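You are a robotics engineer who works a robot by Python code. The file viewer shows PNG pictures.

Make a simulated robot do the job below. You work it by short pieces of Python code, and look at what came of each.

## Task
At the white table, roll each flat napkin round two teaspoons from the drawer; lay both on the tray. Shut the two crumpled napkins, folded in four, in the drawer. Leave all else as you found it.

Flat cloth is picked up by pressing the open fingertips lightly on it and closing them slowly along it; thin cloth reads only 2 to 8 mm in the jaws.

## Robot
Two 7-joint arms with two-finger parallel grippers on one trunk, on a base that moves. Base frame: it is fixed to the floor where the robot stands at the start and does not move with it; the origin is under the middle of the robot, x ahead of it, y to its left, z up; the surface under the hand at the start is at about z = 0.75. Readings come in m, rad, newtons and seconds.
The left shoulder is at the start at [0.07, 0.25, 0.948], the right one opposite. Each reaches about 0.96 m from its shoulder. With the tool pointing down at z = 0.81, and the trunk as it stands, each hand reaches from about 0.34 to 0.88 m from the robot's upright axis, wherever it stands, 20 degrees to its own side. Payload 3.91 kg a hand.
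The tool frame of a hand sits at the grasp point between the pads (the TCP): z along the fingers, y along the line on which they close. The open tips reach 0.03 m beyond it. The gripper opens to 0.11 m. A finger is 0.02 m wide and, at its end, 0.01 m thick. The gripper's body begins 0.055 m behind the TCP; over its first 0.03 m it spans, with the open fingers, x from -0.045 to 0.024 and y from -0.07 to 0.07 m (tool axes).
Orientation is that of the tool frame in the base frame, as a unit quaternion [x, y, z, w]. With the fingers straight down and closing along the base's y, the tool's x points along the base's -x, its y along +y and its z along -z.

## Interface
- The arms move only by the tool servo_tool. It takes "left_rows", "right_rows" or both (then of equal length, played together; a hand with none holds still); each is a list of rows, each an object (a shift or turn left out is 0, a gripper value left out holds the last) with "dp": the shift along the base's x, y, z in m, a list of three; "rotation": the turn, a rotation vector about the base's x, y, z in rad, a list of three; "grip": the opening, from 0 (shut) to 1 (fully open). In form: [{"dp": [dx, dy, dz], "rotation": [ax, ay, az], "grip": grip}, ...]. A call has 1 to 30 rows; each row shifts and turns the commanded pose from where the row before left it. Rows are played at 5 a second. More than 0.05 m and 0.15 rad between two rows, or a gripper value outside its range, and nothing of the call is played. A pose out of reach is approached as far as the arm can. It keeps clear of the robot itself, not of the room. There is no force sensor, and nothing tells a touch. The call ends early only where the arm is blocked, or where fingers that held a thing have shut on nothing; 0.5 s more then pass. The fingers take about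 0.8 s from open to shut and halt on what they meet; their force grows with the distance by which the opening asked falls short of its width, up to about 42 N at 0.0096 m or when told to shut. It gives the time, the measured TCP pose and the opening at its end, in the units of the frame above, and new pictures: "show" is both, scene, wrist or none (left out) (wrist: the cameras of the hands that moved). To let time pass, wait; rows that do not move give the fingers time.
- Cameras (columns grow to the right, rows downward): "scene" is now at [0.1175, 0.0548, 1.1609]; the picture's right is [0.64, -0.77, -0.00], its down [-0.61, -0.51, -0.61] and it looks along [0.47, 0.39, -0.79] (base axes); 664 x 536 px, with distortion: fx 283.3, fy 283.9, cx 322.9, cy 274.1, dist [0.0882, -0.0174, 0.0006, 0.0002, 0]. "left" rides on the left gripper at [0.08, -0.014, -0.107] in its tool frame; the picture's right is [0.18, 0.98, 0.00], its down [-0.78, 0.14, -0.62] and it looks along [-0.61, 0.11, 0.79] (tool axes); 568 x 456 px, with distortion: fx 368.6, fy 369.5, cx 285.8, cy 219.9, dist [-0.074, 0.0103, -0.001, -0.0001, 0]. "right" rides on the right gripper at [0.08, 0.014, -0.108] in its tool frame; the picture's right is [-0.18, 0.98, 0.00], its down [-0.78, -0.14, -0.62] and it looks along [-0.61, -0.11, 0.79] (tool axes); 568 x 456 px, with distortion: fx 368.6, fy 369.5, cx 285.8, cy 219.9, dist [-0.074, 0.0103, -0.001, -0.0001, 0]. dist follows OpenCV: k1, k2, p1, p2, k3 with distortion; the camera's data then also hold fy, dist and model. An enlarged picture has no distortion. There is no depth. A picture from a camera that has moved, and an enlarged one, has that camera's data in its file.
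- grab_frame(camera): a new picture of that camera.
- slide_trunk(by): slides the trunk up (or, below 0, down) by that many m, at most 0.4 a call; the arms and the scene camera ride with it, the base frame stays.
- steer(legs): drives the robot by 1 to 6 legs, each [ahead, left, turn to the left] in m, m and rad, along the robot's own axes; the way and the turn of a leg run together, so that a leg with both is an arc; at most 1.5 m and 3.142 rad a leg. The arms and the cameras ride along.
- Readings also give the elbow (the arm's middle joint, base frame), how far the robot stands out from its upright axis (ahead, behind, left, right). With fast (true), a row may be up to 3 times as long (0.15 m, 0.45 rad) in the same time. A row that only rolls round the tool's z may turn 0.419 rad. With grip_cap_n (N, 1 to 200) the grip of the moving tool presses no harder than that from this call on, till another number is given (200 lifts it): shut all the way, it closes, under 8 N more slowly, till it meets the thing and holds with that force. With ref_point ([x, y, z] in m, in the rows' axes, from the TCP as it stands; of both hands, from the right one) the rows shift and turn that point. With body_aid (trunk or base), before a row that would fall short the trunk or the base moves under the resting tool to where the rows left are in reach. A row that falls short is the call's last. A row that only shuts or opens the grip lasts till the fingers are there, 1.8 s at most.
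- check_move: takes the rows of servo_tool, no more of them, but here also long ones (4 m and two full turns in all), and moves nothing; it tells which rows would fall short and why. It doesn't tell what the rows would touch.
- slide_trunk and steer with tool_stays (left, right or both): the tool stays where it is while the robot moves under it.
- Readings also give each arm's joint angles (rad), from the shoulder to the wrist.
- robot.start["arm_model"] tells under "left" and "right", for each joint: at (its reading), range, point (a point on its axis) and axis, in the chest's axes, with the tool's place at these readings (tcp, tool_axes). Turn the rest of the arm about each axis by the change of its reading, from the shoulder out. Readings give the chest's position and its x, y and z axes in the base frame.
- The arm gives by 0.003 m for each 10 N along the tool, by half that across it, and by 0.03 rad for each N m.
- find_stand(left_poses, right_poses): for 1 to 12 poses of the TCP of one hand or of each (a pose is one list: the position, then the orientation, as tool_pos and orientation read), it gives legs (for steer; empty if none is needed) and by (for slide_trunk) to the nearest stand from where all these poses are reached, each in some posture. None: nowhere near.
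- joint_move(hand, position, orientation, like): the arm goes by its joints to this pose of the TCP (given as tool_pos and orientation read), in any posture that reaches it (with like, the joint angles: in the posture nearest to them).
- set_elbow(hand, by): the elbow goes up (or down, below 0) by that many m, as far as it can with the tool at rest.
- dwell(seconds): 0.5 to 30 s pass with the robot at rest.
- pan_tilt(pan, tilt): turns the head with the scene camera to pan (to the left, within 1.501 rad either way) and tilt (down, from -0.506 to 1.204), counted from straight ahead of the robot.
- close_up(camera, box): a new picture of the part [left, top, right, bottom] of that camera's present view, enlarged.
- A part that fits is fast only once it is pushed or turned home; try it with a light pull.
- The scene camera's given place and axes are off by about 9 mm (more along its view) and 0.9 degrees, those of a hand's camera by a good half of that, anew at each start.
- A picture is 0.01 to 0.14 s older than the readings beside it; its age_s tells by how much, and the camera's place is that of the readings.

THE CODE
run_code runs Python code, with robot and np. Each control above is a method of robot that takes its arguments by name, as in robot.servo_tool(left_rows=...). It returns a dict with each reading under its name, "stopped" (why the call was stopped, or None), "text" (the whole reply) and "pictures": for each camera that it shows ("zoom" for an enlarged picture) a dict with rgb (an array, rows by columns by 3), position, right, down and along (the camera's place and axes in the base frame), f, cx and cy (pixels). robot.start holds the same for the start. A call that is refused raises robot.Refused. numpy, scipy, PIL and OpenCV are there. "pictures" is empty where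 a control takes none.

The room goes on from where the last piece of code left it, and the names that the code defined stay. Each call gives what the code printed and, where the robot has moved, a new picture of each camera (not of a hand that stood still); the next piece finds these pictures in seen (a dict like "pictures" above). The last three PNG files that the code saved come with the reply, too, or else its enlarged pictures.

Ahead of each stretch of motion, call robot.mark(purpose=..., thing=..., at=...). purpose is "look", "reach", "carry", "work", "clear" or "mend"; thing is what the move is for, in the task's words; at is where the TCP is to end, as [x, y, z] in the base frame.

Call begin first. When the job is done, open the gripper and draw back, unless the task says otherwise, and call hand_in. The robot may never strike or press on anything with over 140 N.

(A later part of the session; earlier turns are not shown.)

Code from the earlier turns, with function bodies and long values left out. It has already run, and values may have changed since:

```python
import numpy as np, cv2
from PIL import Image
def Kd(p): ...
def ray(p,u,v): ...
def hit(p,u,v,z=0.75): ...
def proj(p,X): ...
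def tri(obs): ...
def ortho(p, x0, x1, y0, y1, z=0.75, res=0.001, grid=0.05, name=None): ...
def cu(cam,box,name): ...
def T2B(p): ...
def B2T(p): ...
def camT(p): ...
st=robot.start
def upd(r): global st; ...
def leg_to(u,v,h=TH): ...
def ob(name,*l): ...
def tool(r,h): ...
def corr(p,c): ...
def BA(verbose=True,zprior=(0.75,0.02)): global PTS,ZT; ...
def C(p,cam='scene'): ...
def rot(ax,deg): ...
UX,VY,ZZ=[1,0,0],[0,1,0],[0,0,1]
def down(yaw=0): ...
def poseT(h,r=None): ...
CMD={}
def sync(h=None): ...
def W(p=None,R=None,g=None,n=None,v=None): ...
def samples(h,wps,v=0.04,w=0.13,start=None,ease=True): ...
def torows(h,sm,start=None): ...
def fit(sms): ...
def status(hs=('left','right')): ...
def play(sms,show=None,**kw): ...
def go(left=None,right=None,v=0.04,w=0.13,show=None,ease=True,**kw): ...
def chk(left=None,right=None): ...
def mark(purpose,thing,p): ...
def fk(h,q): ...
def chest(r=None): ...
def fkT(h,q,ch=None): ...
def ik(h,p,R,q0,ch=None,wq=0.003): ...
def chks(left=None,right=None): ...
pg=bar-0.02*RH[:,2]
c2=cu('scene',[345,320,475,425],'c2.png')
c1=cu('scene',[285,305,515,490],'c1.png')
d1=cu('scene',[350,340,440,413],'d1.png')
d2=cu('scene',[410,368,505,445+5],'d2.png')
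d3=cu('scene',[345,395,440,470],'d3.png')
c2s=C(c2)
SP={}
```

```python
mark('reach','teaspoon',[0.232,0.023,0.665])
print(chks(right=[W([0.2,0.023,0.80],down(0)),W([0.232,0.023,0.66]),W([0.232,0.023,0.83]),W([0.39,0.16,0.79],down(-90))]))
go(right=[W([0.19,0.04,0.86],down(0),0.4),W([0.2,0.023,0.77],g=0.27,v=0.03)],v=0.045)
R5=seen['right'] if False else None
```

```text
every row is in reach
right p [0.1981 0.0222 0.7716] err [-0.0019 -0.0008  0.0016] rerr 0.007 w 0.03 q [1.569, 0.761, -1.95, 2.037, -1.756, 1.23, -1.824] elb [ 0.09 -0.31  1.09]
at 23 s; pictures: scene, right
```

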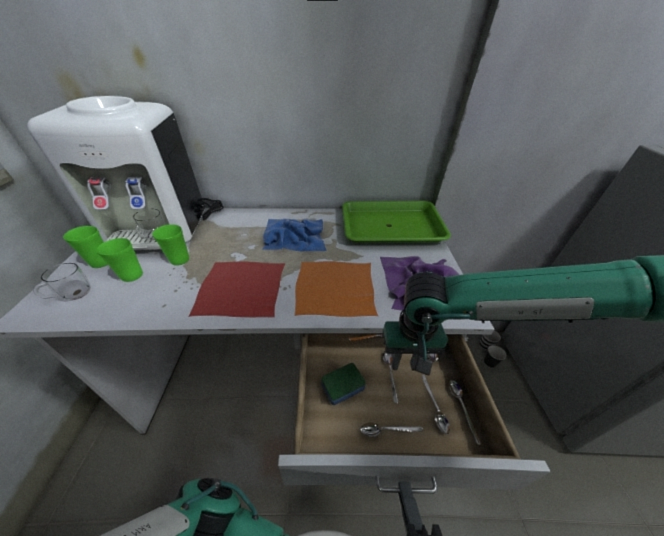

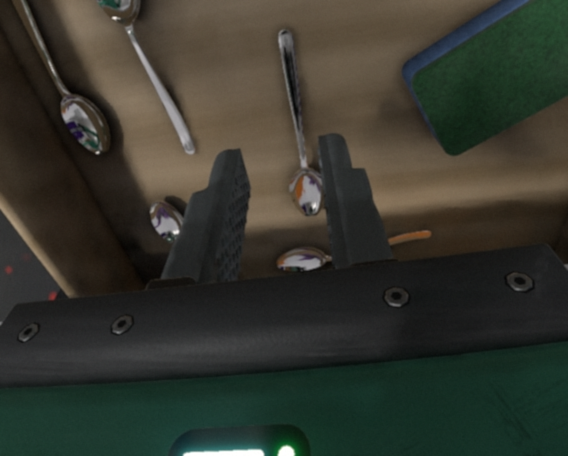

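```python
R5=seen['right'];S5=seen['scene']
for n,a,(p,u,v) in (('B_end',(284,30),(d1,339,462)),('B_neck',(304,168),(d1,299,192)),('B_tip',(311,215),(d1,277,80)),('C_end',(191,153),(d2,119,57)),('C_neck',(129,27),(d2,213,286)),('D_neck',(66,94),(d2,352,201)),('D_tip',(99,154),(d2,300,84))):
    SP[n],e=tri([(C(R5,'right'),*a),(C(p),u,v)]);print(n,SP[n],e)
# fingertips in the hand picture
p_,R_=poseT('right')
print(proj(C(R5,'right'),[p_+R_@[0.01,0.015,0.03],p_+R_@[0.01,-0.015,0.03],p_+R_@[-0.01,-0.015,0.03]]))
e1=cu('right',[200,20,400,240],'e1.png')
e2=cu('scene',[370,260,480,390],'e2.png')
```

```text
B_end [0.1673 0.024  0.6282] [0.0002, 0.0002]
B_neck [0.257  0.0233 0.6433] [0.001, 0.001]
B_tip [0.3031 0.0227 0.6412] [0.0001, 0.0001]
C_end [ 0.2426 -0.0627  0.6221] [0.0001, 0.0001]
C_neck [ 0.147  -0.0668  0.6382] [0.0, 0.0]
D_neck [ 0.1775 -0.127   0.6374] [0.0001, 0.0001]
D_tip [ 0.221  -0.1212  0.6427] [0.0009, 0.0009]
[[320.9882 136.792 ]
 [247.8228 148.0762]
 [258.4416 188.7552]]
at 23 s; pictures: e1.png, e2.png
```

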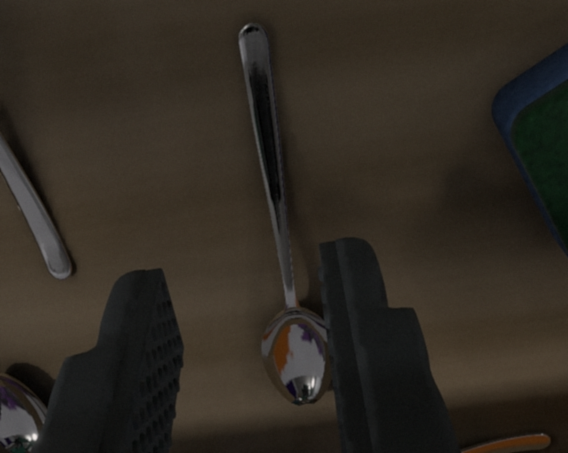

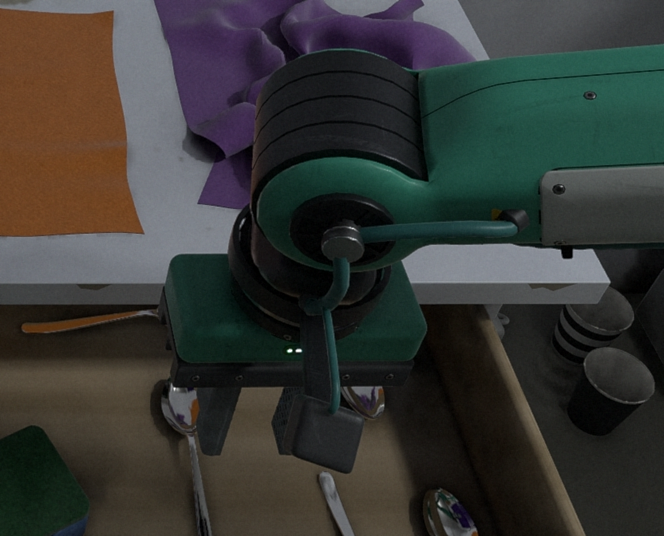

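```python
gB=np.array([0.236,0.0235,0.657])
mark('reach','teaspoon',gB)
go(right=[W(gB+[-0.003,0,0.04],n=3),W(gB,g=0.22,n=3),W(g=0.0,n=1)],grip_cap_n=20)
if st['right_grip_width']>0.002:
    mark('carry','teaspoon',[0.393,0.164,0.787])
    go(right=[W(gB+[-0.025,0,0.035],n=2),W([0.21,0.05,0.80],down(-30),n=4),W([0.36,0.155,0.825],down(-90),n=8)])
```

```text
right p [0.2338 0.0225 0.6589] err [-0.0022 -0.001   0.0019] rerr 0.004 w 0.0053 q [1.391, 0.656, -2.005, 1.778, -1.854, 1.075, -1.906] elb [ 0.11 -0.28  1.03]
right p [0.3582 0.1534 0.827 ] err [-0.0018 -0.0016  0.002 ] rerr 0.003 w 0.0053 q [1.566, 0.333, -1.772, 1.415, -1.548, 1.367, -0.483] elb [ 0.17 -0.16  1.09]
at 29 s; pictures: scene, right
```

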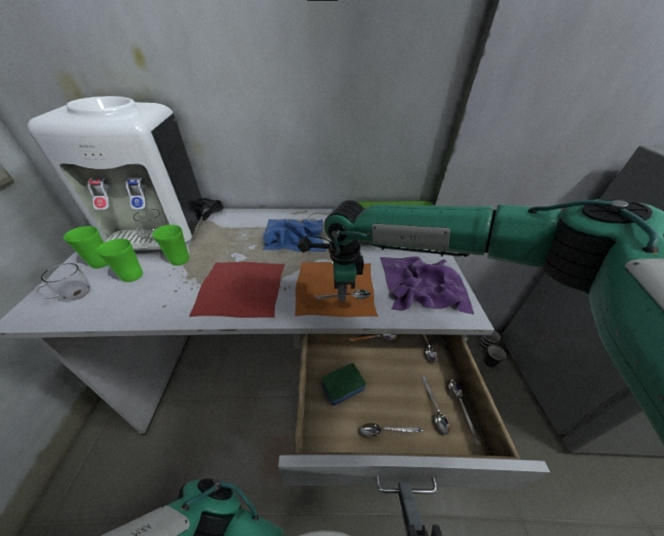

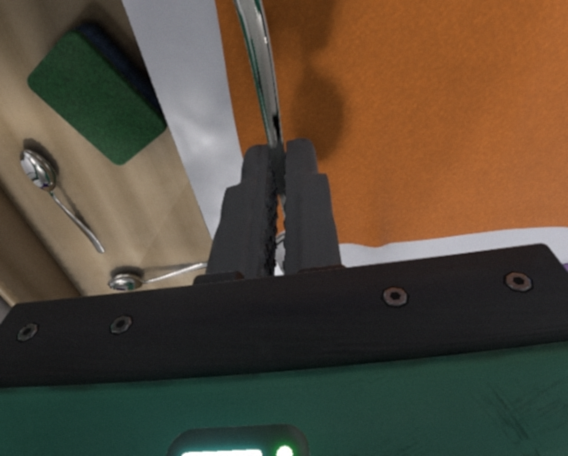

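```python
sync('right')
pO=np.array([0.392,0.164,0.787])
go(right=[W(pO+[0,0,0.015],n=2),W(pO,n=2),W(g=0.17,n=1)])
f1=cu('right',[170,20,420,220],'f1.png')
mark('clear','teaspoon',pO+[-0.03,0,0.05])
RD=rot(ZZ,5.6)@rot(UX,-15)@down(0)
tipD=np.array([0.156,-0.129,0.629]);gD=tipD-0.03*RD[:,2]
print(RD[:,2],gD)
mark('reach','teaspoon',gD)
go(right=[W(pO+[-0.005,0,0.035],n=2),W([0.25,0.0,0.83],down(-45),g=0.22,n=6),W(gD-0.085*RD[:,2],RD,n=7)])
```

```text
right p [0.3925 0.1645 0.7866] err [ 0.0005  0.0005 -0.0004] rerr 0.003 w 0.0181 q [1.497, 0.248, -1.78, 1.223, -1.562, 1.332, -0.583] elb [ 0.17 -0.13  1.07]
[ 0.0253 -0.2576 -0.9659] [ 0.1552 -0.1213  0.658 ]
right p [ 0.1524 -0.0988  0.7392] err [-0.0007  0.0006 -0.0009] rerr 0.003 w 0.0241 q [1.559, 0.953, -2.091, 2.152, -1.988, 1.382, -1.927] elb [ 0.03 -0.36  1.09]
at 34 s; pictures: scene, right, f1.png
```

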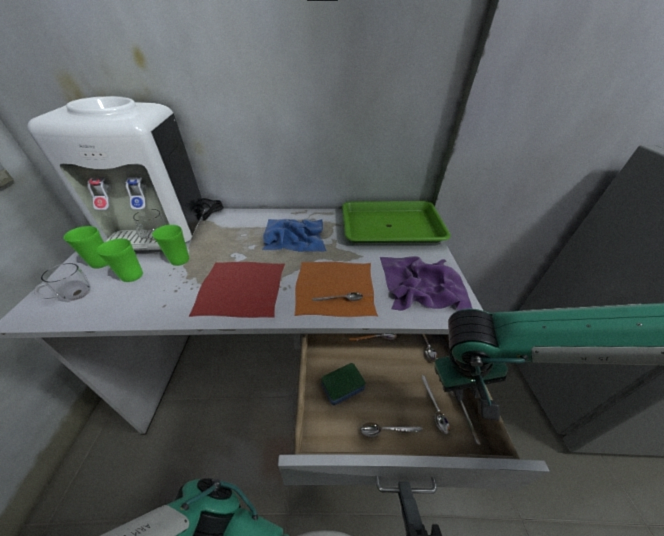

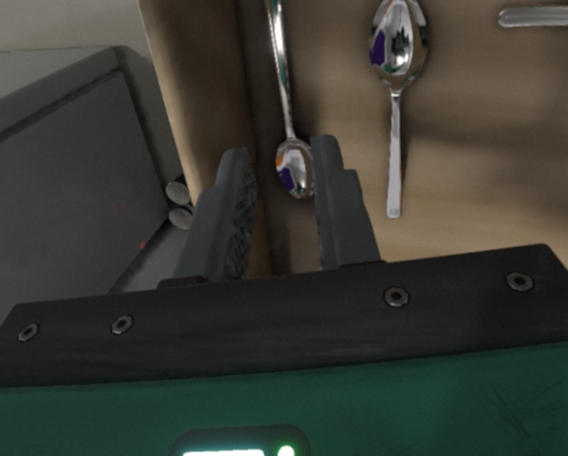

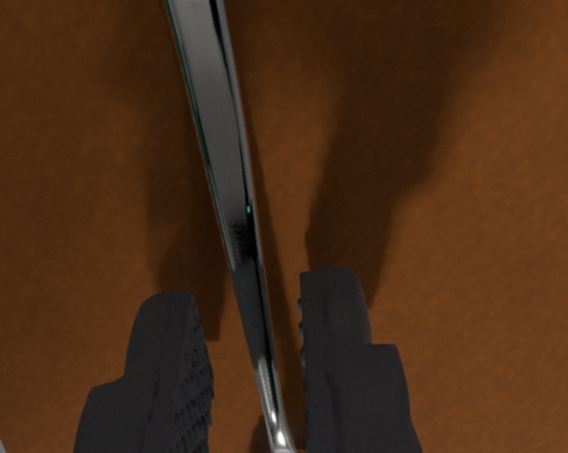

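```python
R6=seen['right'];S6=seen['scene']
cr=C(R6,'right')
print('D neck',tri([(cr,291,138),(C(R5,'right'),66,94),(C(d2),352,201)]))
print('D hdl',hit(cr,274,2,0.632),hit(cr,283,80,0.636))
print('C neck',tri([(cr,396,92),(C(R5,'right'),129,27),(C(d2),213,286)]),'C end',tri([(cr,394,218),(C(R5,'right'),191,153),(C(d2),119,57)]))
print('A end',tri([(cr,498,17),(C(d3),540,245)]))
print('wall foot',hit(cr,243,50,0.625),hit(cr,255,150,0.625),'top',hit(cr,160,60,0.71),hit(cr,190,170,0.71))
g1=cu('scene',[290,255,390,336],'g1.png')
ortho(C(g1),0.3,0.58,0.02,0.3,z=0.757,res=0.0004,name='g2.png');
```

```text
D neck (array([ 0.1768, -0.1252,  0.6405]), [0.0007, 0.0002, 0.0008])
D hdl [ 0.104  -0.1313  0.632 ] [ 0.1436 -0.1287  0.636 ]
C neck (array([ 0.1466, -0.0659,  0.6404]), [0.0004, 0.0001, 0.0005]) C end (array([ 0.2367, -0.0582,  0.6338]), [0.0001, 0.0004, 0.0004])
A end (array([ 0.1119, -0.0224,  0.6305]), [0.0007, 0.0007])
wall foot [ 0.1298 -0.1553  0.625 ] [ 0.1966 -0.1568  0.625 ] top [ 0.1105 -0.1545  0.71  ] [ 0.1603 -0.1544  0.71  ]
at 34 s; pictures: g1.png, g2.png
```

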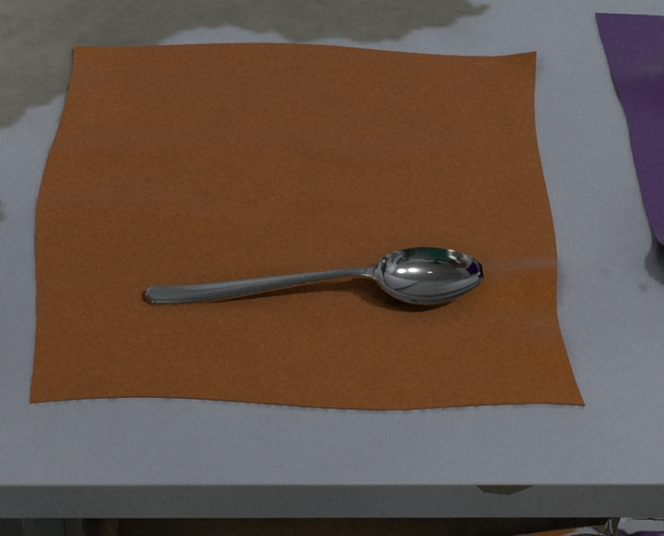

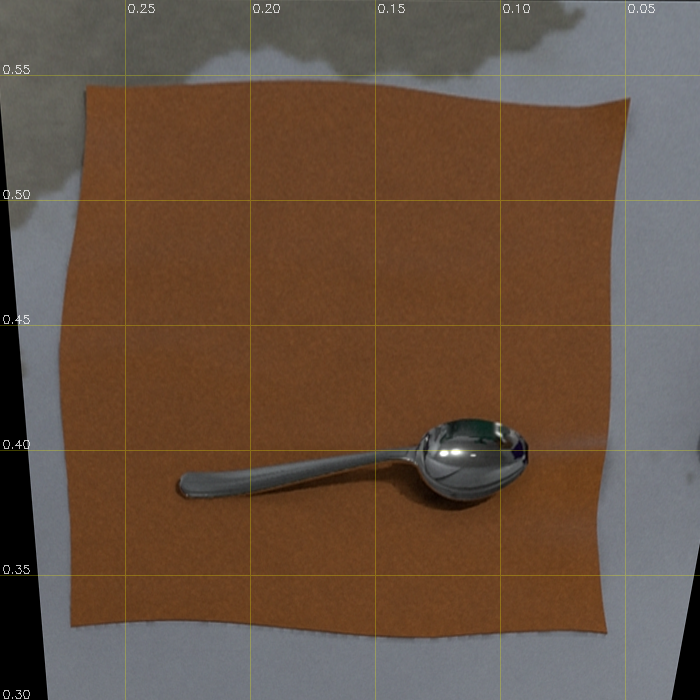

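```python
tipD=np.array([0.155,-0.1288,0.6315]);gD=tipD-0.03*RD[:,2]
mark('reach','teaspoon',gD)
go(right=[W(gD-0.025*RD[:,2],g=0.19,n=2),W(gD,n=2),W(g=0.0,n=1)],grip_cap_n=20)
if st['right_grip_width']>0.002:
    RD2=rot(ZZ,-90+2-5.6)@RD
    tip2=np.array([0.39,0.156,0.80])
    mark('carry','teaspoon',np.array([0.39,0.156,0.768])-0.03*RD2[:,2])
    go(right=[W(gD+[0,0.015,0.05],n=2),W([0.19,-0.04,0.80],rot(ZZ,-30)@RD,n=4),W(tip2-0.03*RD2[:,2],RD2,n=8)])
    g1=cu('scene',[290,245,390,326],'g1.png')
```

```text
right p [ 0.1542 -0.1206  0.6607] err [-0.      0.0005  0.0002] rerr 0.004 w 0.005 q [1.417, 0.932, -2.135, 2.021, -2.119, 1.257, -1.936] elb [ 0.03 -0.36  1.05]
right p [0.3971 0.1571 0.829 ] err [-0.0007  0.0008  0.    ] rerr 0.002 w 0.0053 q [1.529, 0.169, -1.745, 0.986, -1.321, 1.585, -0.798] elb [ 0.18 -0.09  1.08]
at 40 s; pictures: scene, right, g1.png
```

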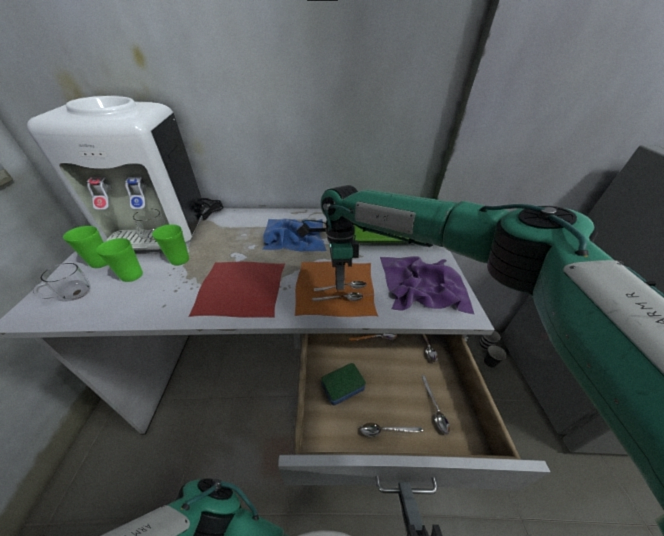

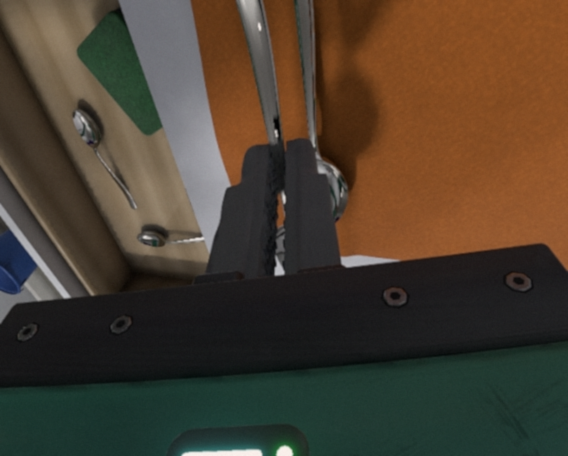

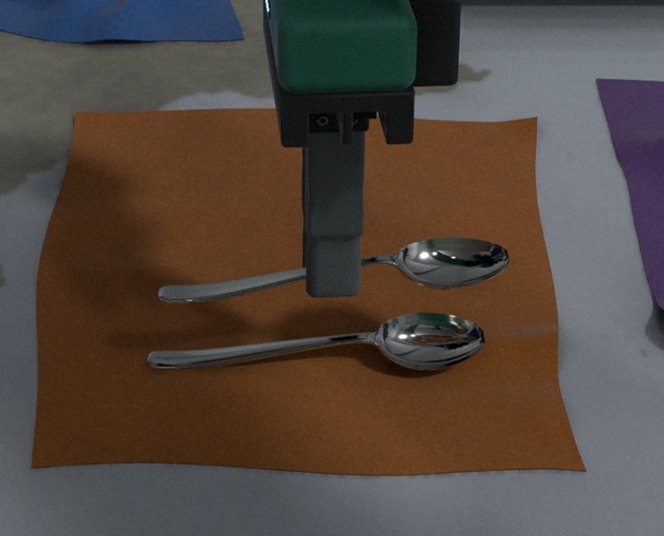

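```python
def hitplane(p,u,v,p0,n):
    o,r=ray(p,u,v);return o+r*((p0-o)@n)/(r@n)
p_,R_=poseT('right')
cg=C(g1)
for n,uv in (('neck',(397,260)),('end',(160,293)),('tip',(510,258))):
    X=hitplane(cg,*uv,p_,R_[:,1]);print(n,X,R_.T@(X-p_))
X=hitplane(cg,333,296,p_-0.011*R_[:,1],R_[:,1]);print('fingertip',R_.T@(X-p_))
R7=seen['right'];cr=C(R7,'right')
print('lower neck',tri([(cg,377,338),(cr,317,156)]),hit(cg,148,358,0.756),hit(cg,485,337,0.768),hit(cr,303,0,0.761))
```

```text
neck [0.3922 0.1285 0.8073] [-0.0284 -0.      0.0225]
end [0.3859 0.222  0.7958] [ 0.0654 -0.      0.0343]
tip [0.3936 0.0836 0.8068] [-0.0732 -0.      0.023 ]
fingertip [-0.0022 -0.011   0.0316]
lower neck (array([0.3931, 0.1358, 0.76  ]), [0.0026, 0.0026]) [0.388  0.2278 0.756 ] [0.3877 0.0905 0.768 ] [0.3937 0.2123 0.761 ]
at 40 s; pictures: none, as the robot has not moved
```

```python
pO2=np.array([0.3905,0.163,0.7955])
mark('carry','teaspoon',pO2)
go(right=[W(pO2+[0,0,0.012],down(-88),n=3),W(pO2,n=2),W(g=0.15,n=1)])
mark('clear','teaspoon',[0.33,-0.08,0.92])
go(right=[W(pO2+[0,0,0.035],n=2),W([0.33,-0.08,0.92],down(-90),g=0.3,n=7)])
g1=cu('scene',[290,255,390,336],'g1.png')
```

```text
right p [0.3903 0.1637 0.7949] err [-0.0002  0.0007 -0.0006] rerr 0.006 w 0.0162 q [1.529, 0.25, -1.805, 1.236, -1.529, 1.33, -0.611] elb [ 0.18 -0.13  1.08]
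right p [ 0.3304 -0.0795  0.9194] err [ 0.0004  0.0005 -0.0006] rerr 0.002 w 0.0323 q [1.752, 0.848, -1.791, 1.679, -1.464, 1.475, -0.747] elb [ 0.06 -0.34  1.14]
at 44 s; pictures: scene, right, g1.png
```

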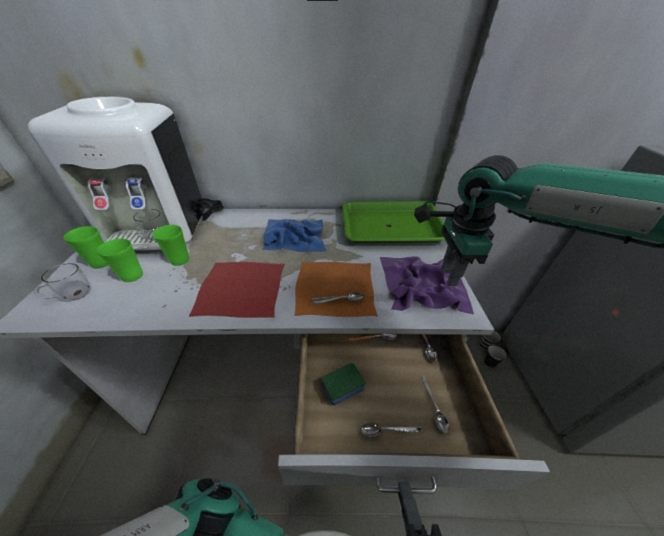

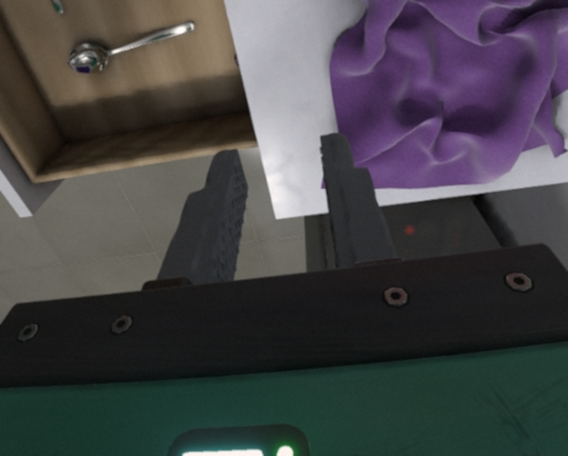

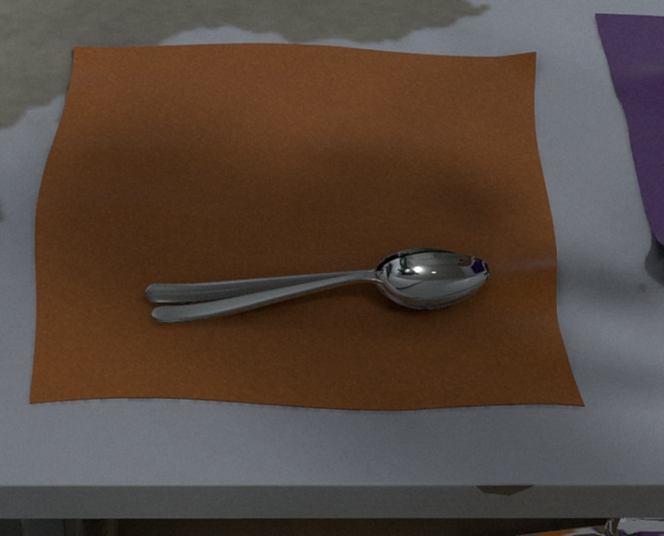

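```python
def TP(tip,R,g=None,n=None,v=None): return W(np.array(tip,float)-0.03*R[:,2],R,g,n,v)
def pit(deg,yaw=-90): return rot(VY,deg)@down(yaw)
sync('left')
wp=[TP([-0.021,0.047,0.668],pit(-68),0.22,n=2),TP([-0.015,0.06,0.735],pit(-42),n=4),TP([0.04,0.055,0.77],pit(-12),n=4),TP([0.109,0.046,0.70],down(-88),n=4)]
print(chks(left=wp+[W([0.11,0.045,0.658]),W([0.12,0.045,0.8]),W([0.39,0.43,0.79]),W([0.17,-0.06,0.8],down(0)),W([0.17,-0.06,0.66])]))
```

```text
left hand would fall short: row 2, 3, 4, 5, 6, 7, 8, 9 (row 2: the arm would meet the robot's body; short by 0.025 m and 0.157 rad; another posture of the arm reaches the last pose; with body_aid the robot looks for a place from w
at 44 s; pictures: scene
```

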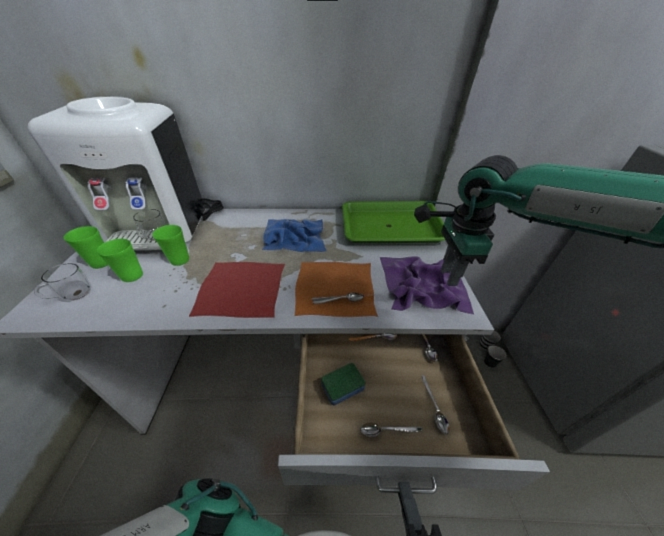

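```python
def way(d,vv=0.06,yw=0):
    return [W(CMD['left'][0]+[d,0,0],n=4),TP([-0.019+d,0.047,0.668],pit(-68),0.22,n=2),TP([-0.012+d,vv,0.735],rot(ZZ,yw)@pit(-48),n=4),TP([0.04+d,0.055,0.77],pit(-15),n=4),TP([0.109+d,0.046,0.70],down(-88),n=4)]
for d in (0.05,0.07):
  for vv,yw in ((0.06,0),(0.12,0),(0.12,-15)):
    print(d,vv,yw,chks(left=way(d,vv,yw)+[W([0.11+d,0.045,0.658]),W([0.12+d,0.045,0.8]),W([0.39,0.43,0.79]),W([0.14+d,-0.06,0.8],down(0)),W([0.17+d,-0.06,0.66])]))
```

```text
0.05 0.06 0 left hand would fall short: row 3, 4, 5, 6, 10 (row 3: the arm would meet the robot's body; short by 0.016 m and 0.07 rad; the last pose is in reach with the trunk moved by -0.05 m; with body_aid the robot looks for a place from w
0.05 0.12 0 left hand would fall short: row 3, 4, 5, 6, 10 (row 3: the arm would meet the robot's body; short by 0.022 m and 0.07 rad; the last pose is in reach with the trunk moved by -0.05 m; with body_aid the robot looks for a place from w
0.05 0.12 -15 left hand would fall short: row 3, 4, 5, 10 (row 3: the arm would meet the robot's body; short by 0.023 m and 0.087 rad; the last pose is in reach with the trunk moved by -0.05 m; with body_aid the robot looks for a place from whi
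0.07 0.06 0 left hand would fall short: row 3, 4, 5, 10 (row 3: the arm would meet the robot's body; short by 0.01 m and 0.035 rad; the last pose is in reach with the trunk moved by -0.05 m; with body_aid the robot looks for a place from whic
0.07 0.12 0 left hand would fall short: row 3, 4, 5, 6, 7, 8, 9, 10 (row 3: the arm would meet the robot's body; short by 0.013 m and 0.052 rad; the last pose is in reach with the trunk moved by -0.05 m; with body_aid the robot looks for a pl
0.07 0.12 -15 left hand would fall short: row 10 (row 10: the arm would meet the robot's body; short by 0.057 m and 0.0 rad; the last pose is in reach with the trunk moved by -0.05 m; with body_aid the robot looks for a place from which the row
at 44 s; pictures: scene
```

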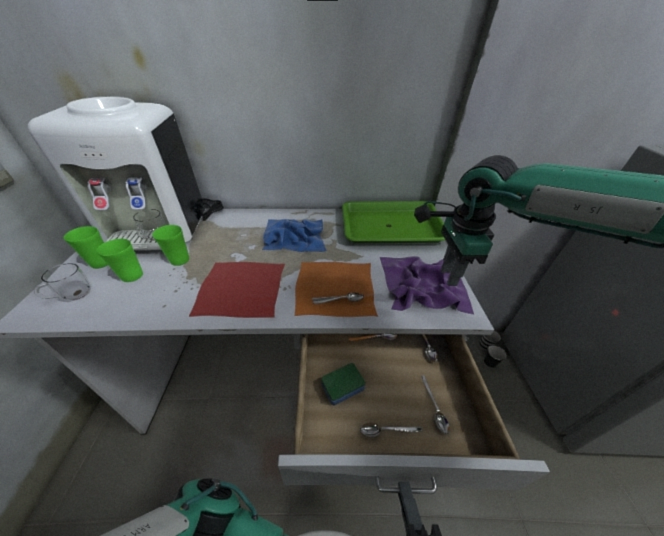

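```python
sync('right')
LEAN=rot(UX,22)@down(-90)
print(LEAN[:,2])
RA=rot(ZZ,2)@LEAN; RC=rot(ZZ,95)@LEAN
RP=rot(VY,-4)@LEAN
print(chks(right=[TP([0.11,0.02,0.74],RA),TP([0.11,0.047,0.631],RA),TP([0.13,0.06,0.78],RA),TP([0.392,0.43,0.80],RP),TP([0.392,0.43,0.758],RP),TP([0.2,0.0,0.80],RC),TP([0.168,-0.064,0.631],RC)]))
```

```text
[ 0.      0.3746 -0.9272]
every row is in reach
at 44 s; pictures: scene
```

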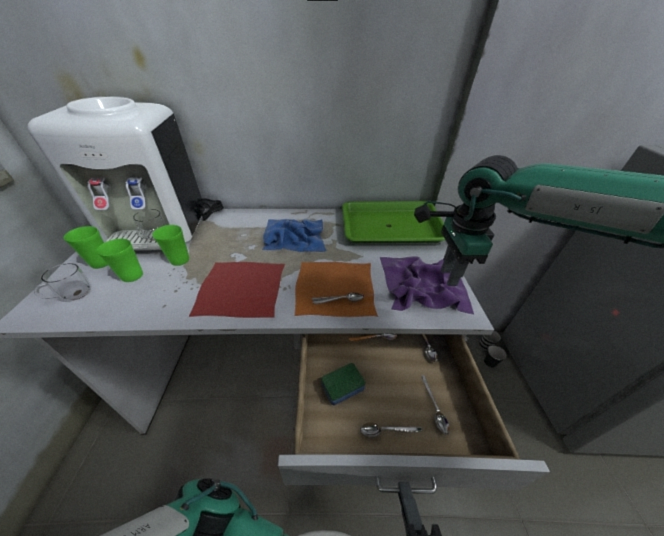

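```python
tA=np.array([0.109,0.047,0.632])
mark('reach','teaspoon',tA-0.03*RA[:,2])
go(right=[TP([0.15,0.0,0.78],RA,0.24,n=6),TP(tA-0.06*RA[:,2],RA,n=4)])
R8=robot.grab_frame(camera='right')['pictures']['right'];cr=C(R8,'right')
im=R8['rgb'].copy()
for X in ([0.108,0.070,0.64],[0.112,-0.0224,0.63],[0.109,0.047,0.638]):
    u,v=proj(cr,X)[0];cv2.circle(im,(int(u),int(v)),3,(255,0,0),1);print(u,v)
Image.fromarray(im).resize((1136,912)).save('h1.png')
```

```text
right p [0.1094 0.0134 0.715 ] err [-0.0008  0.0001 -0.0004] rerr 0.006 w 0.0262 q [1.311, 1.03, -1.92, 2.201, -1.885, 0.843, -0.394] elb [-0.   -0.38  1.03]
282.02206083666084 66.1953970919075
309.02727851579255 230.163991150622
289.49494035506285 111.54407157648023
at 47 s; pictures: scene, right, h1.png
```

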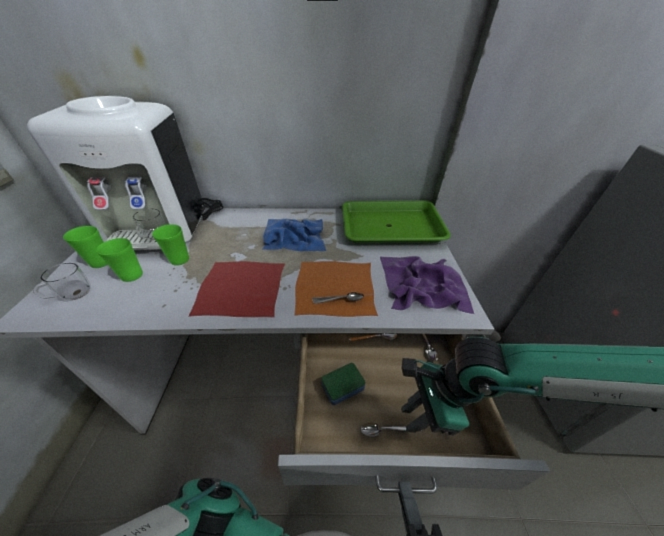

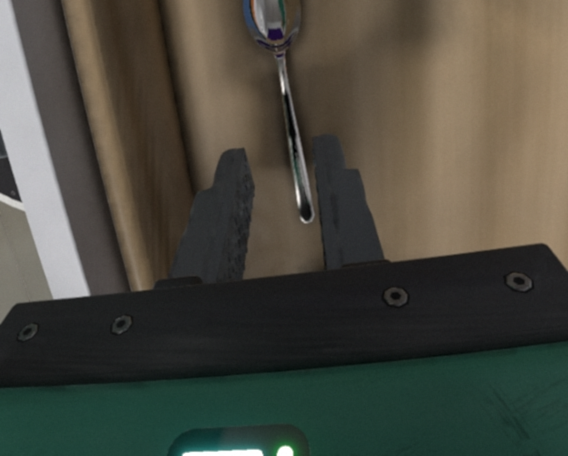

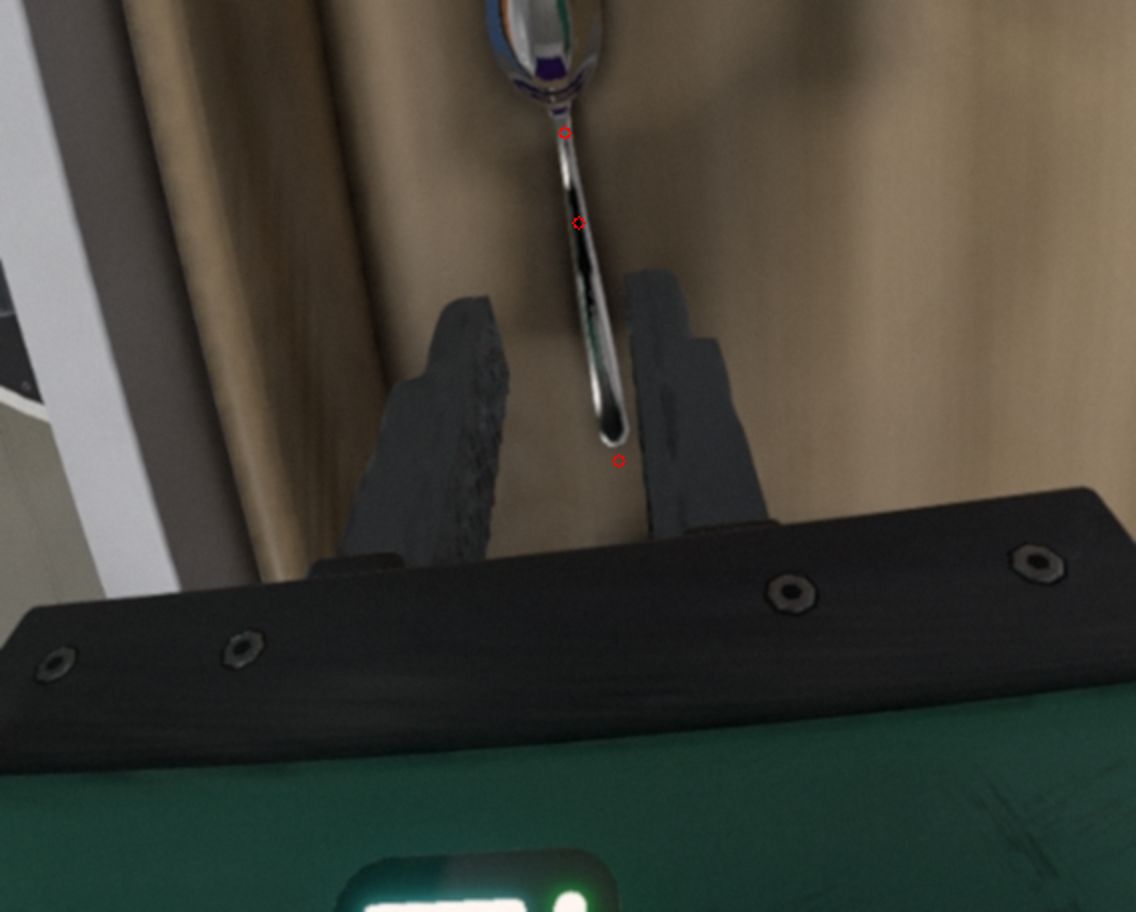

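```python
tA=np.array([0.109,0.050,0.6315])
go(right=[TP(tA-0.02*RA[:,2],RA,0.2,n=2),TP(tA,RA,n=2),W(g=0.0,n=1)],grip_cap_n=20)
if st['right_grip_width']>0.002:
    tR=np.array([0.393,0.43,0.7595])
    mark('carry','teaspoon',tR-0.03*RP[:,2])
    go(right=[TP(tA+[0.01,0,0.06],RA,n=2),TP([0.19,0.14,0.79],RA,n=4),TP(tR+[-0.01,-0.01,0.035],RP,n=8),TP(tR,RP,n=3)])
    g1=cu('scene',[185,250,295,339],'g1.png')
```

```text
right p [0.1094 0.0387 0.6609] err [-0.     -0.      0.0016] rerr 0.005 w 0.0053 q [1.211, 0.916, -1.948, 2.103, -2.016, 0.78, -0.307] elb [ 0.03 -0.35  1.  ]
right p [0.39   0.4189 0.7874] err [-0.0011  0.0001  0.0002] rerr 0.007 w 0.0054 q [1.393, -0.19, -1.656, 0.799, -1.497, 1.058, -0.628] elb [0.17 0.05 1.03]
at 54 s; pictures: scene, right, g1.png
```

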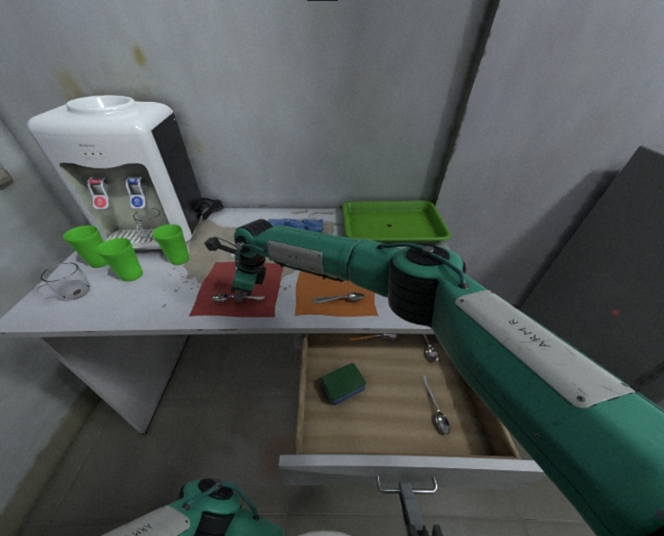

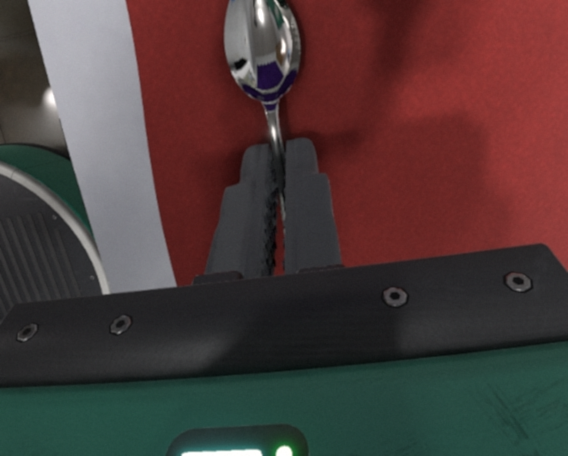

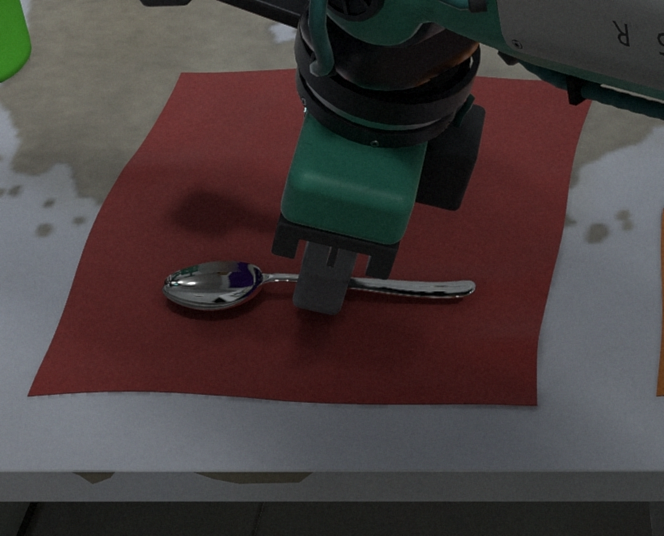

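```python
RC=rot(ZZ,94)@LEAN
tC=np.array([0.1686,-0.0645,0.6335])
mark('clear','teaspoon',tR+[0,-0.03,0.07])
go(right=[W(g=0.17,n=1)])
mark('reach','teaspoon',tC-0.03*RC[:,2])
go(right=[TP(tR+[-0.003,-0.015,0.04],RP,n=2),TP([0.19,0.05,0.79],rot(ZZ,70)@LEAN,0.22,n=10),TP(tC+[0.008,0.003,0.065],RC,n=4)])
R8=robot.grab_frame(camera='right')['pictures']['right'];cr=C(R8,'right')
print('neck',proj(cr,[0.1466,-0.066,0.641]),'end',proj(cr,[0.238,-0.0595,0.631]))
g1=cu('scene',[185,250,295,339],'g1.png')
```

```text
right p [0.3902 0.4183 0.7872] err [-0.0009 -0.0004 -0.    ] rerr 0.006 w 0.0184 q [1.391, -0.19, -1.655, 0.798, -1.497, 1.058, -0.63] elb [0.17 0.05 1.03]
right p [ 0.1875 -0.06    0.7263] err [-0.0003  0.0007 -0.    ] rerr 0.003 w 0.0244 q [1.335, 0.86, -1.772, 1.801, -1.513, 1.48, -2.265] elb [ 0.05 -0.34  1.03]
neck [[281.1197  96.8696]] end [[305.682  246.0071]]
at 59 s; pictures: scene, right, g1.png
```

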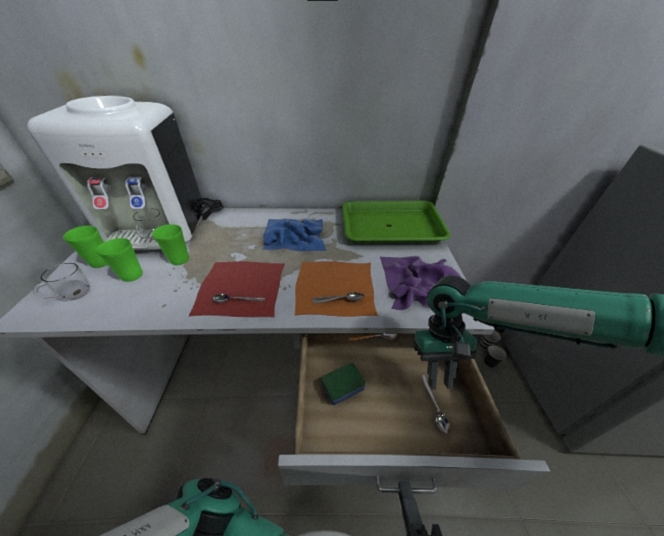

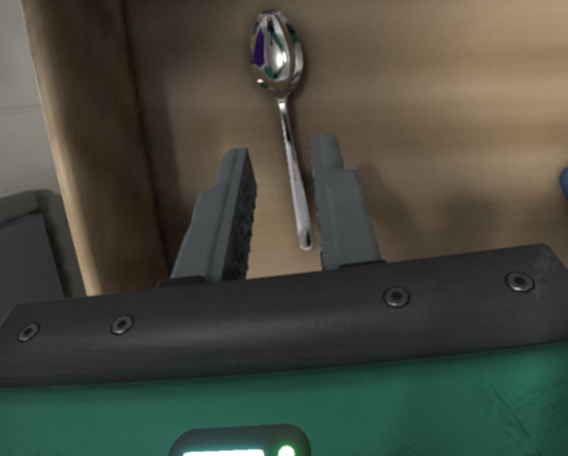

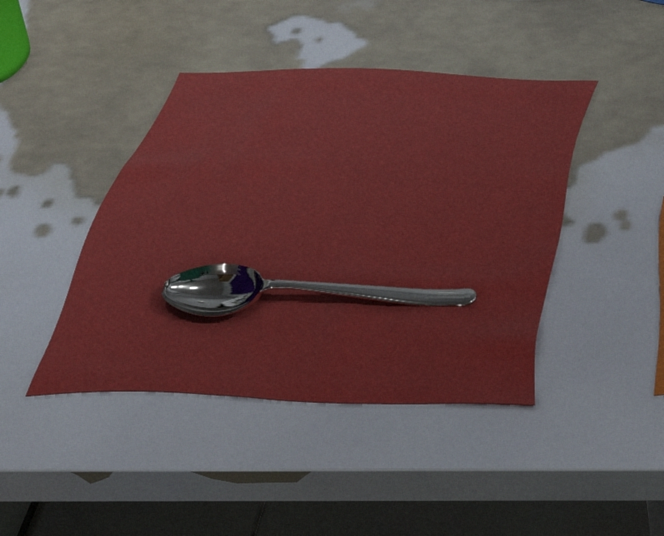

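```python
go(right=[TP(tC+[0.002,0,0.02],RC,0.2,n=2),TP(tC,RC,n=2),W(g=0.0,n=1)],grip_cap_n=20)
if st['right_grip_width']>0.002:
    mark('carry','teaspoon',tR+[0,0,0.01]-0.03*RP[:,2])
    go(right=[TP(tC+[-0.003,0.005,0.06],RC,n=2),TP([0.19,0.04,0.79],rot(ZZ,70)@LEAN,n=4),TP(tR+[0,0,0.035],RP,n=11)])
```

```text
right p [ 0.179  -0.063   0.6614] err [-0.0008  0.0007  0.0001] rerr 0.008 w 0.0048 q [1.234, 0.827, -1.803, 1.726, -1.59, 1.395, -2.3] elb [ 0.05 -0.33  1.  ]
right p [0.3905 0.4193 0.8217] err [-0.0006  0.0005 -0.0005] rerr 0.007 w 0.005 q [1.431, -0.178, -1.62, 0.836, -1.506, 1.103, -0.6] elb [0.17 0.04 1.04]
at 67 s; pictures: scene, right
```

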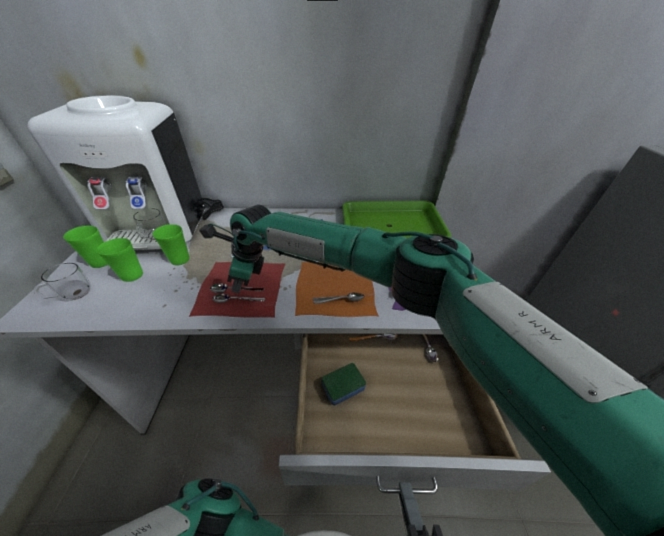

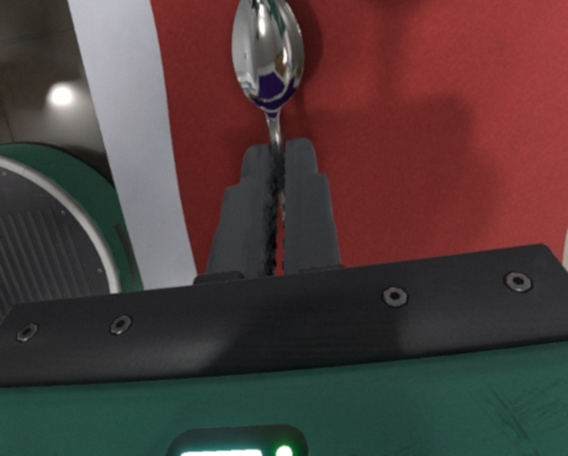

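```python
t2=tR+[0.0,0.002,0.0095]
go(right=[TP(t2,RP,n=3),W(g=0.15,n=1)])
mark('clear','teaspoon',[0.22,0.03,0.93])
go(right=[TP(t2+[-0.003,-0.015,0.04],RP,n=2),W([0.22,0.03,0.93],down(-90),0.3,n=10)])
g1=cu('scene',[185,250,295,339],'g1.png')
```

```text
right p [0.3905 0.4203 0.7963] err [-0.0006 -0.0005 -0.0004] rerr 0.008 w 0.0161 q [1.395, -0.192, -1.632, 0.799, -1.515, 1.079, -0.623] elb [0.17 0.05 1.03]
right p [0.2185 0.03   0.9297] err [-0.0015  0.     -0.0003] rerr 0.005 w 0.0319 q [1.749, 0.775, -1.719, 2.032, -1.471, 1.496, -0.319] elb [ 0.08 -0.31  1.15]
at 72 s; pictures: scene, right, g1.png
```

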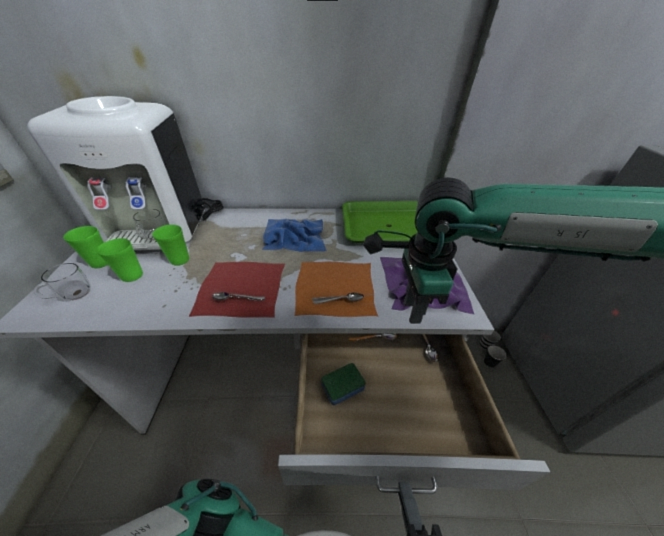

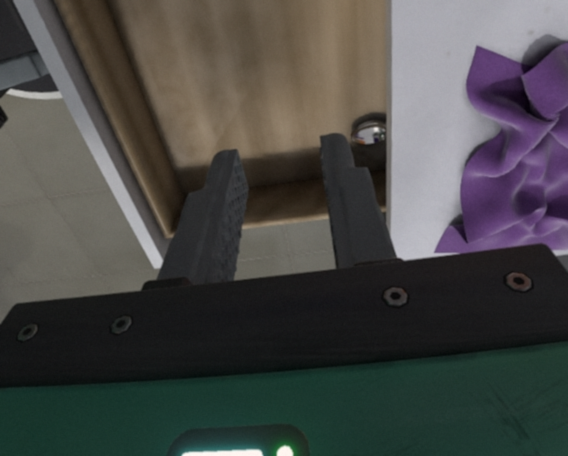

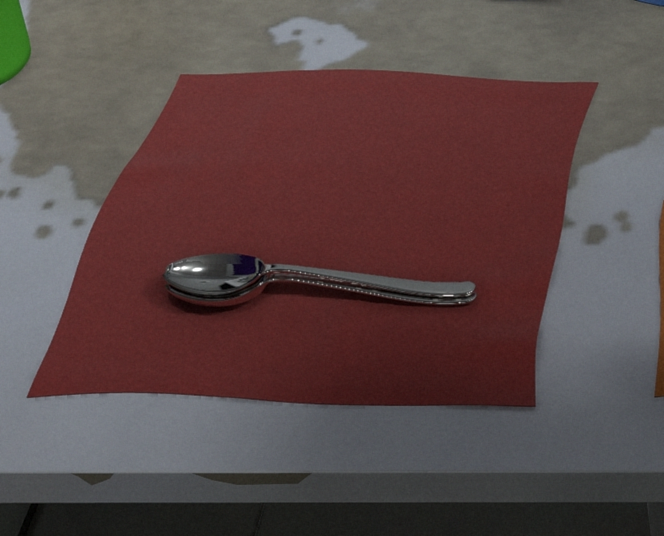

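```python
sync('left');print(CMD['left'][0])
d=0.09
push=[W(CMD['left'][0]+[d,0,0],n=5)]
ret=[TP([-0.019+d,0.047,0.668],pit(-70),0.22,n=2),TP([-0.014+d,0.13,0.735],rot(ZZ,-12)@pit(-50),n=4),TP([0.04+d,0.22,0.81],pit(-20),n=4),W([0.17,0.30,0.92],down(-90),0.3,n=4)]
print(chks(left=push+ret))
```

```text
[-0.0257  0.0469  0.6755]
every row is in reach
at 72 s; pictures: scene
```

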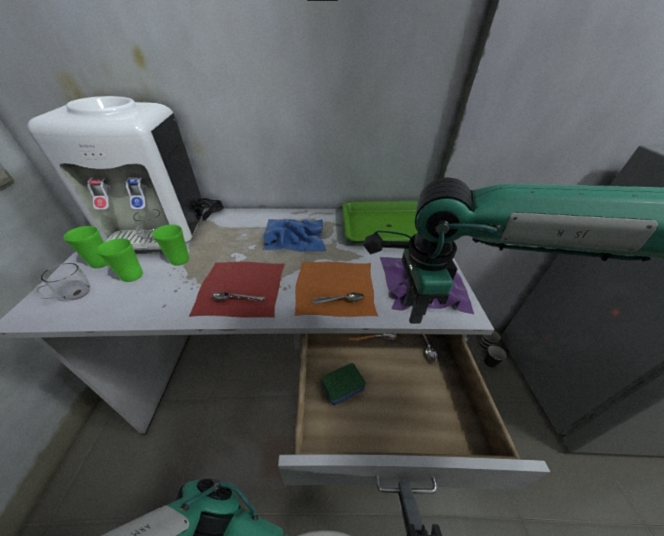

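```python
mark('work','drawer',CMD['left'][0]+[d,0,0])
go(left=push+[W(g=0.2,n=1)])
mark('clear','drawer handle',[0.17,0.30,0.92])
go(left=ret)
```

```text
left p [0.0635 0.044  0.6749] err [-0.0008 -0.0029 -0.0006] rerr 0.010 w 0.0217 q [0.401, -0.045, -1.691, 1.665, -0.824, -1.74, -0.021] elb [-0.07  0.41  0.73]
left p [0.1699 0.2973 0.92  ] err [-0.0001 -0.0027  0.    ] rerr 0.012 w 0.0327 q [1.403, 0.593, -1.342, 2.108, 1.518, -1.747, -0.093] elb [0.11 0.66 1.05]
at 78 s; pictures: scene, left
```

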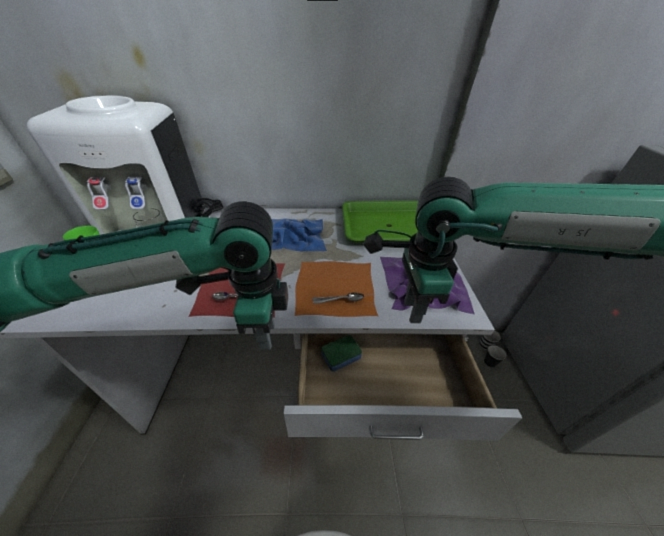

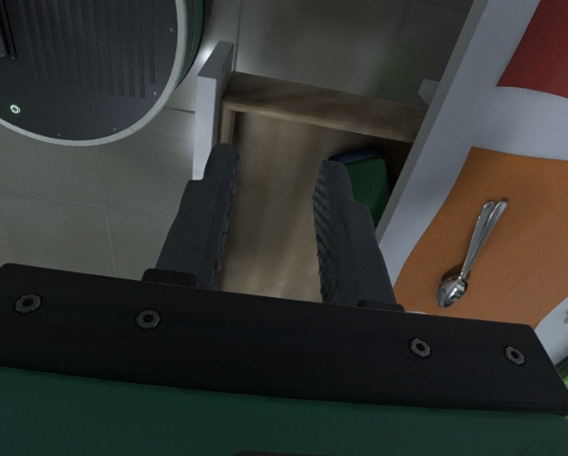

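```python
lg=leg_to(-0.07,0.24);print(lg)
mark('reach','flat napkin',[0.39,0.34,0.92])
upd(robot.steer(legs=[lg]))
r=upd(robot.pan_tilt(pan=0.0,tilt=1.0));sync();status()
print(B2T(st['robot x, y, heading'][:2]+[0]),st['robot x, y, heading'],st['chest position'])
for sp in (0.09,0.08,0.07):
    print(sp,chks(left=[W([0.352,0.166+sp,0.785],down(-90)),W([0.41,0.166+sp,0.81],pit(30)),W([0.53,0.166+sp,0.785],pit(0)),W([0.30,0.166+sp,0.80],pit(-30))],right=[W([0.352,0.166-sp,0.785],down(-90)),W([0.41,0.166-sp,0.81],pit(30)),W([0.53,0.166-sp,0.785],pit(0)),W([0.30,0.166-sp,0.80],pit(-30))]))
```

```text
[0.22053068855753843, 0.04170180902466338, -0.0010000000000000009]
left p [0.3889 0.3407 0.9198] err [0. 0. 0.] rerr 0.000 w 0.0327 q [1.403, 0.592, -1.342, 2.11, 1.517, -1.749, -0.093] elb [0.34 0.7  1.05]
right p [0.438  0.0734 0.9301] err [0. 0. 0.] rerr 0.000 w 0.0319 q [1.763, 0.775, -1.733, 2.033, -1.464, 1.489, -0.321] elb [ 0.3  -0.27  1.15]
[-0.0654  0.244   0.    ] [-0.111, 0.2269, 0.2] [-0.111, 0.2259, 1.097]
0.09 right hand would fall short: row 4 (row 4: joint 4 at its end (1 is at the shoulder); short by 0.022 m and 0.052 rad; the last pose is in reach with the trunk moved by 0.05 m; with body_aid the robot looks for a place from which t
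0.08 right hand would fall short: row 4 (row 4: joint 4 at its end (1 is at the shoulder); short by 0.019 m and 0.035 rad; the last pose is in reach with the trunk moved by 0.05 m; with body_aid the robot looks for a place from which t
0.07 right hand would fall short: row 4 (row 4: joint 4 at its end (1 is at the shoulder); short by 0.016 m and 0.035 rad; the last pose is in reach with the trunk moved by 0.05 m; with body_aid the robot looks for a place from which t
at 81 s; pictures: scene, right, left
```

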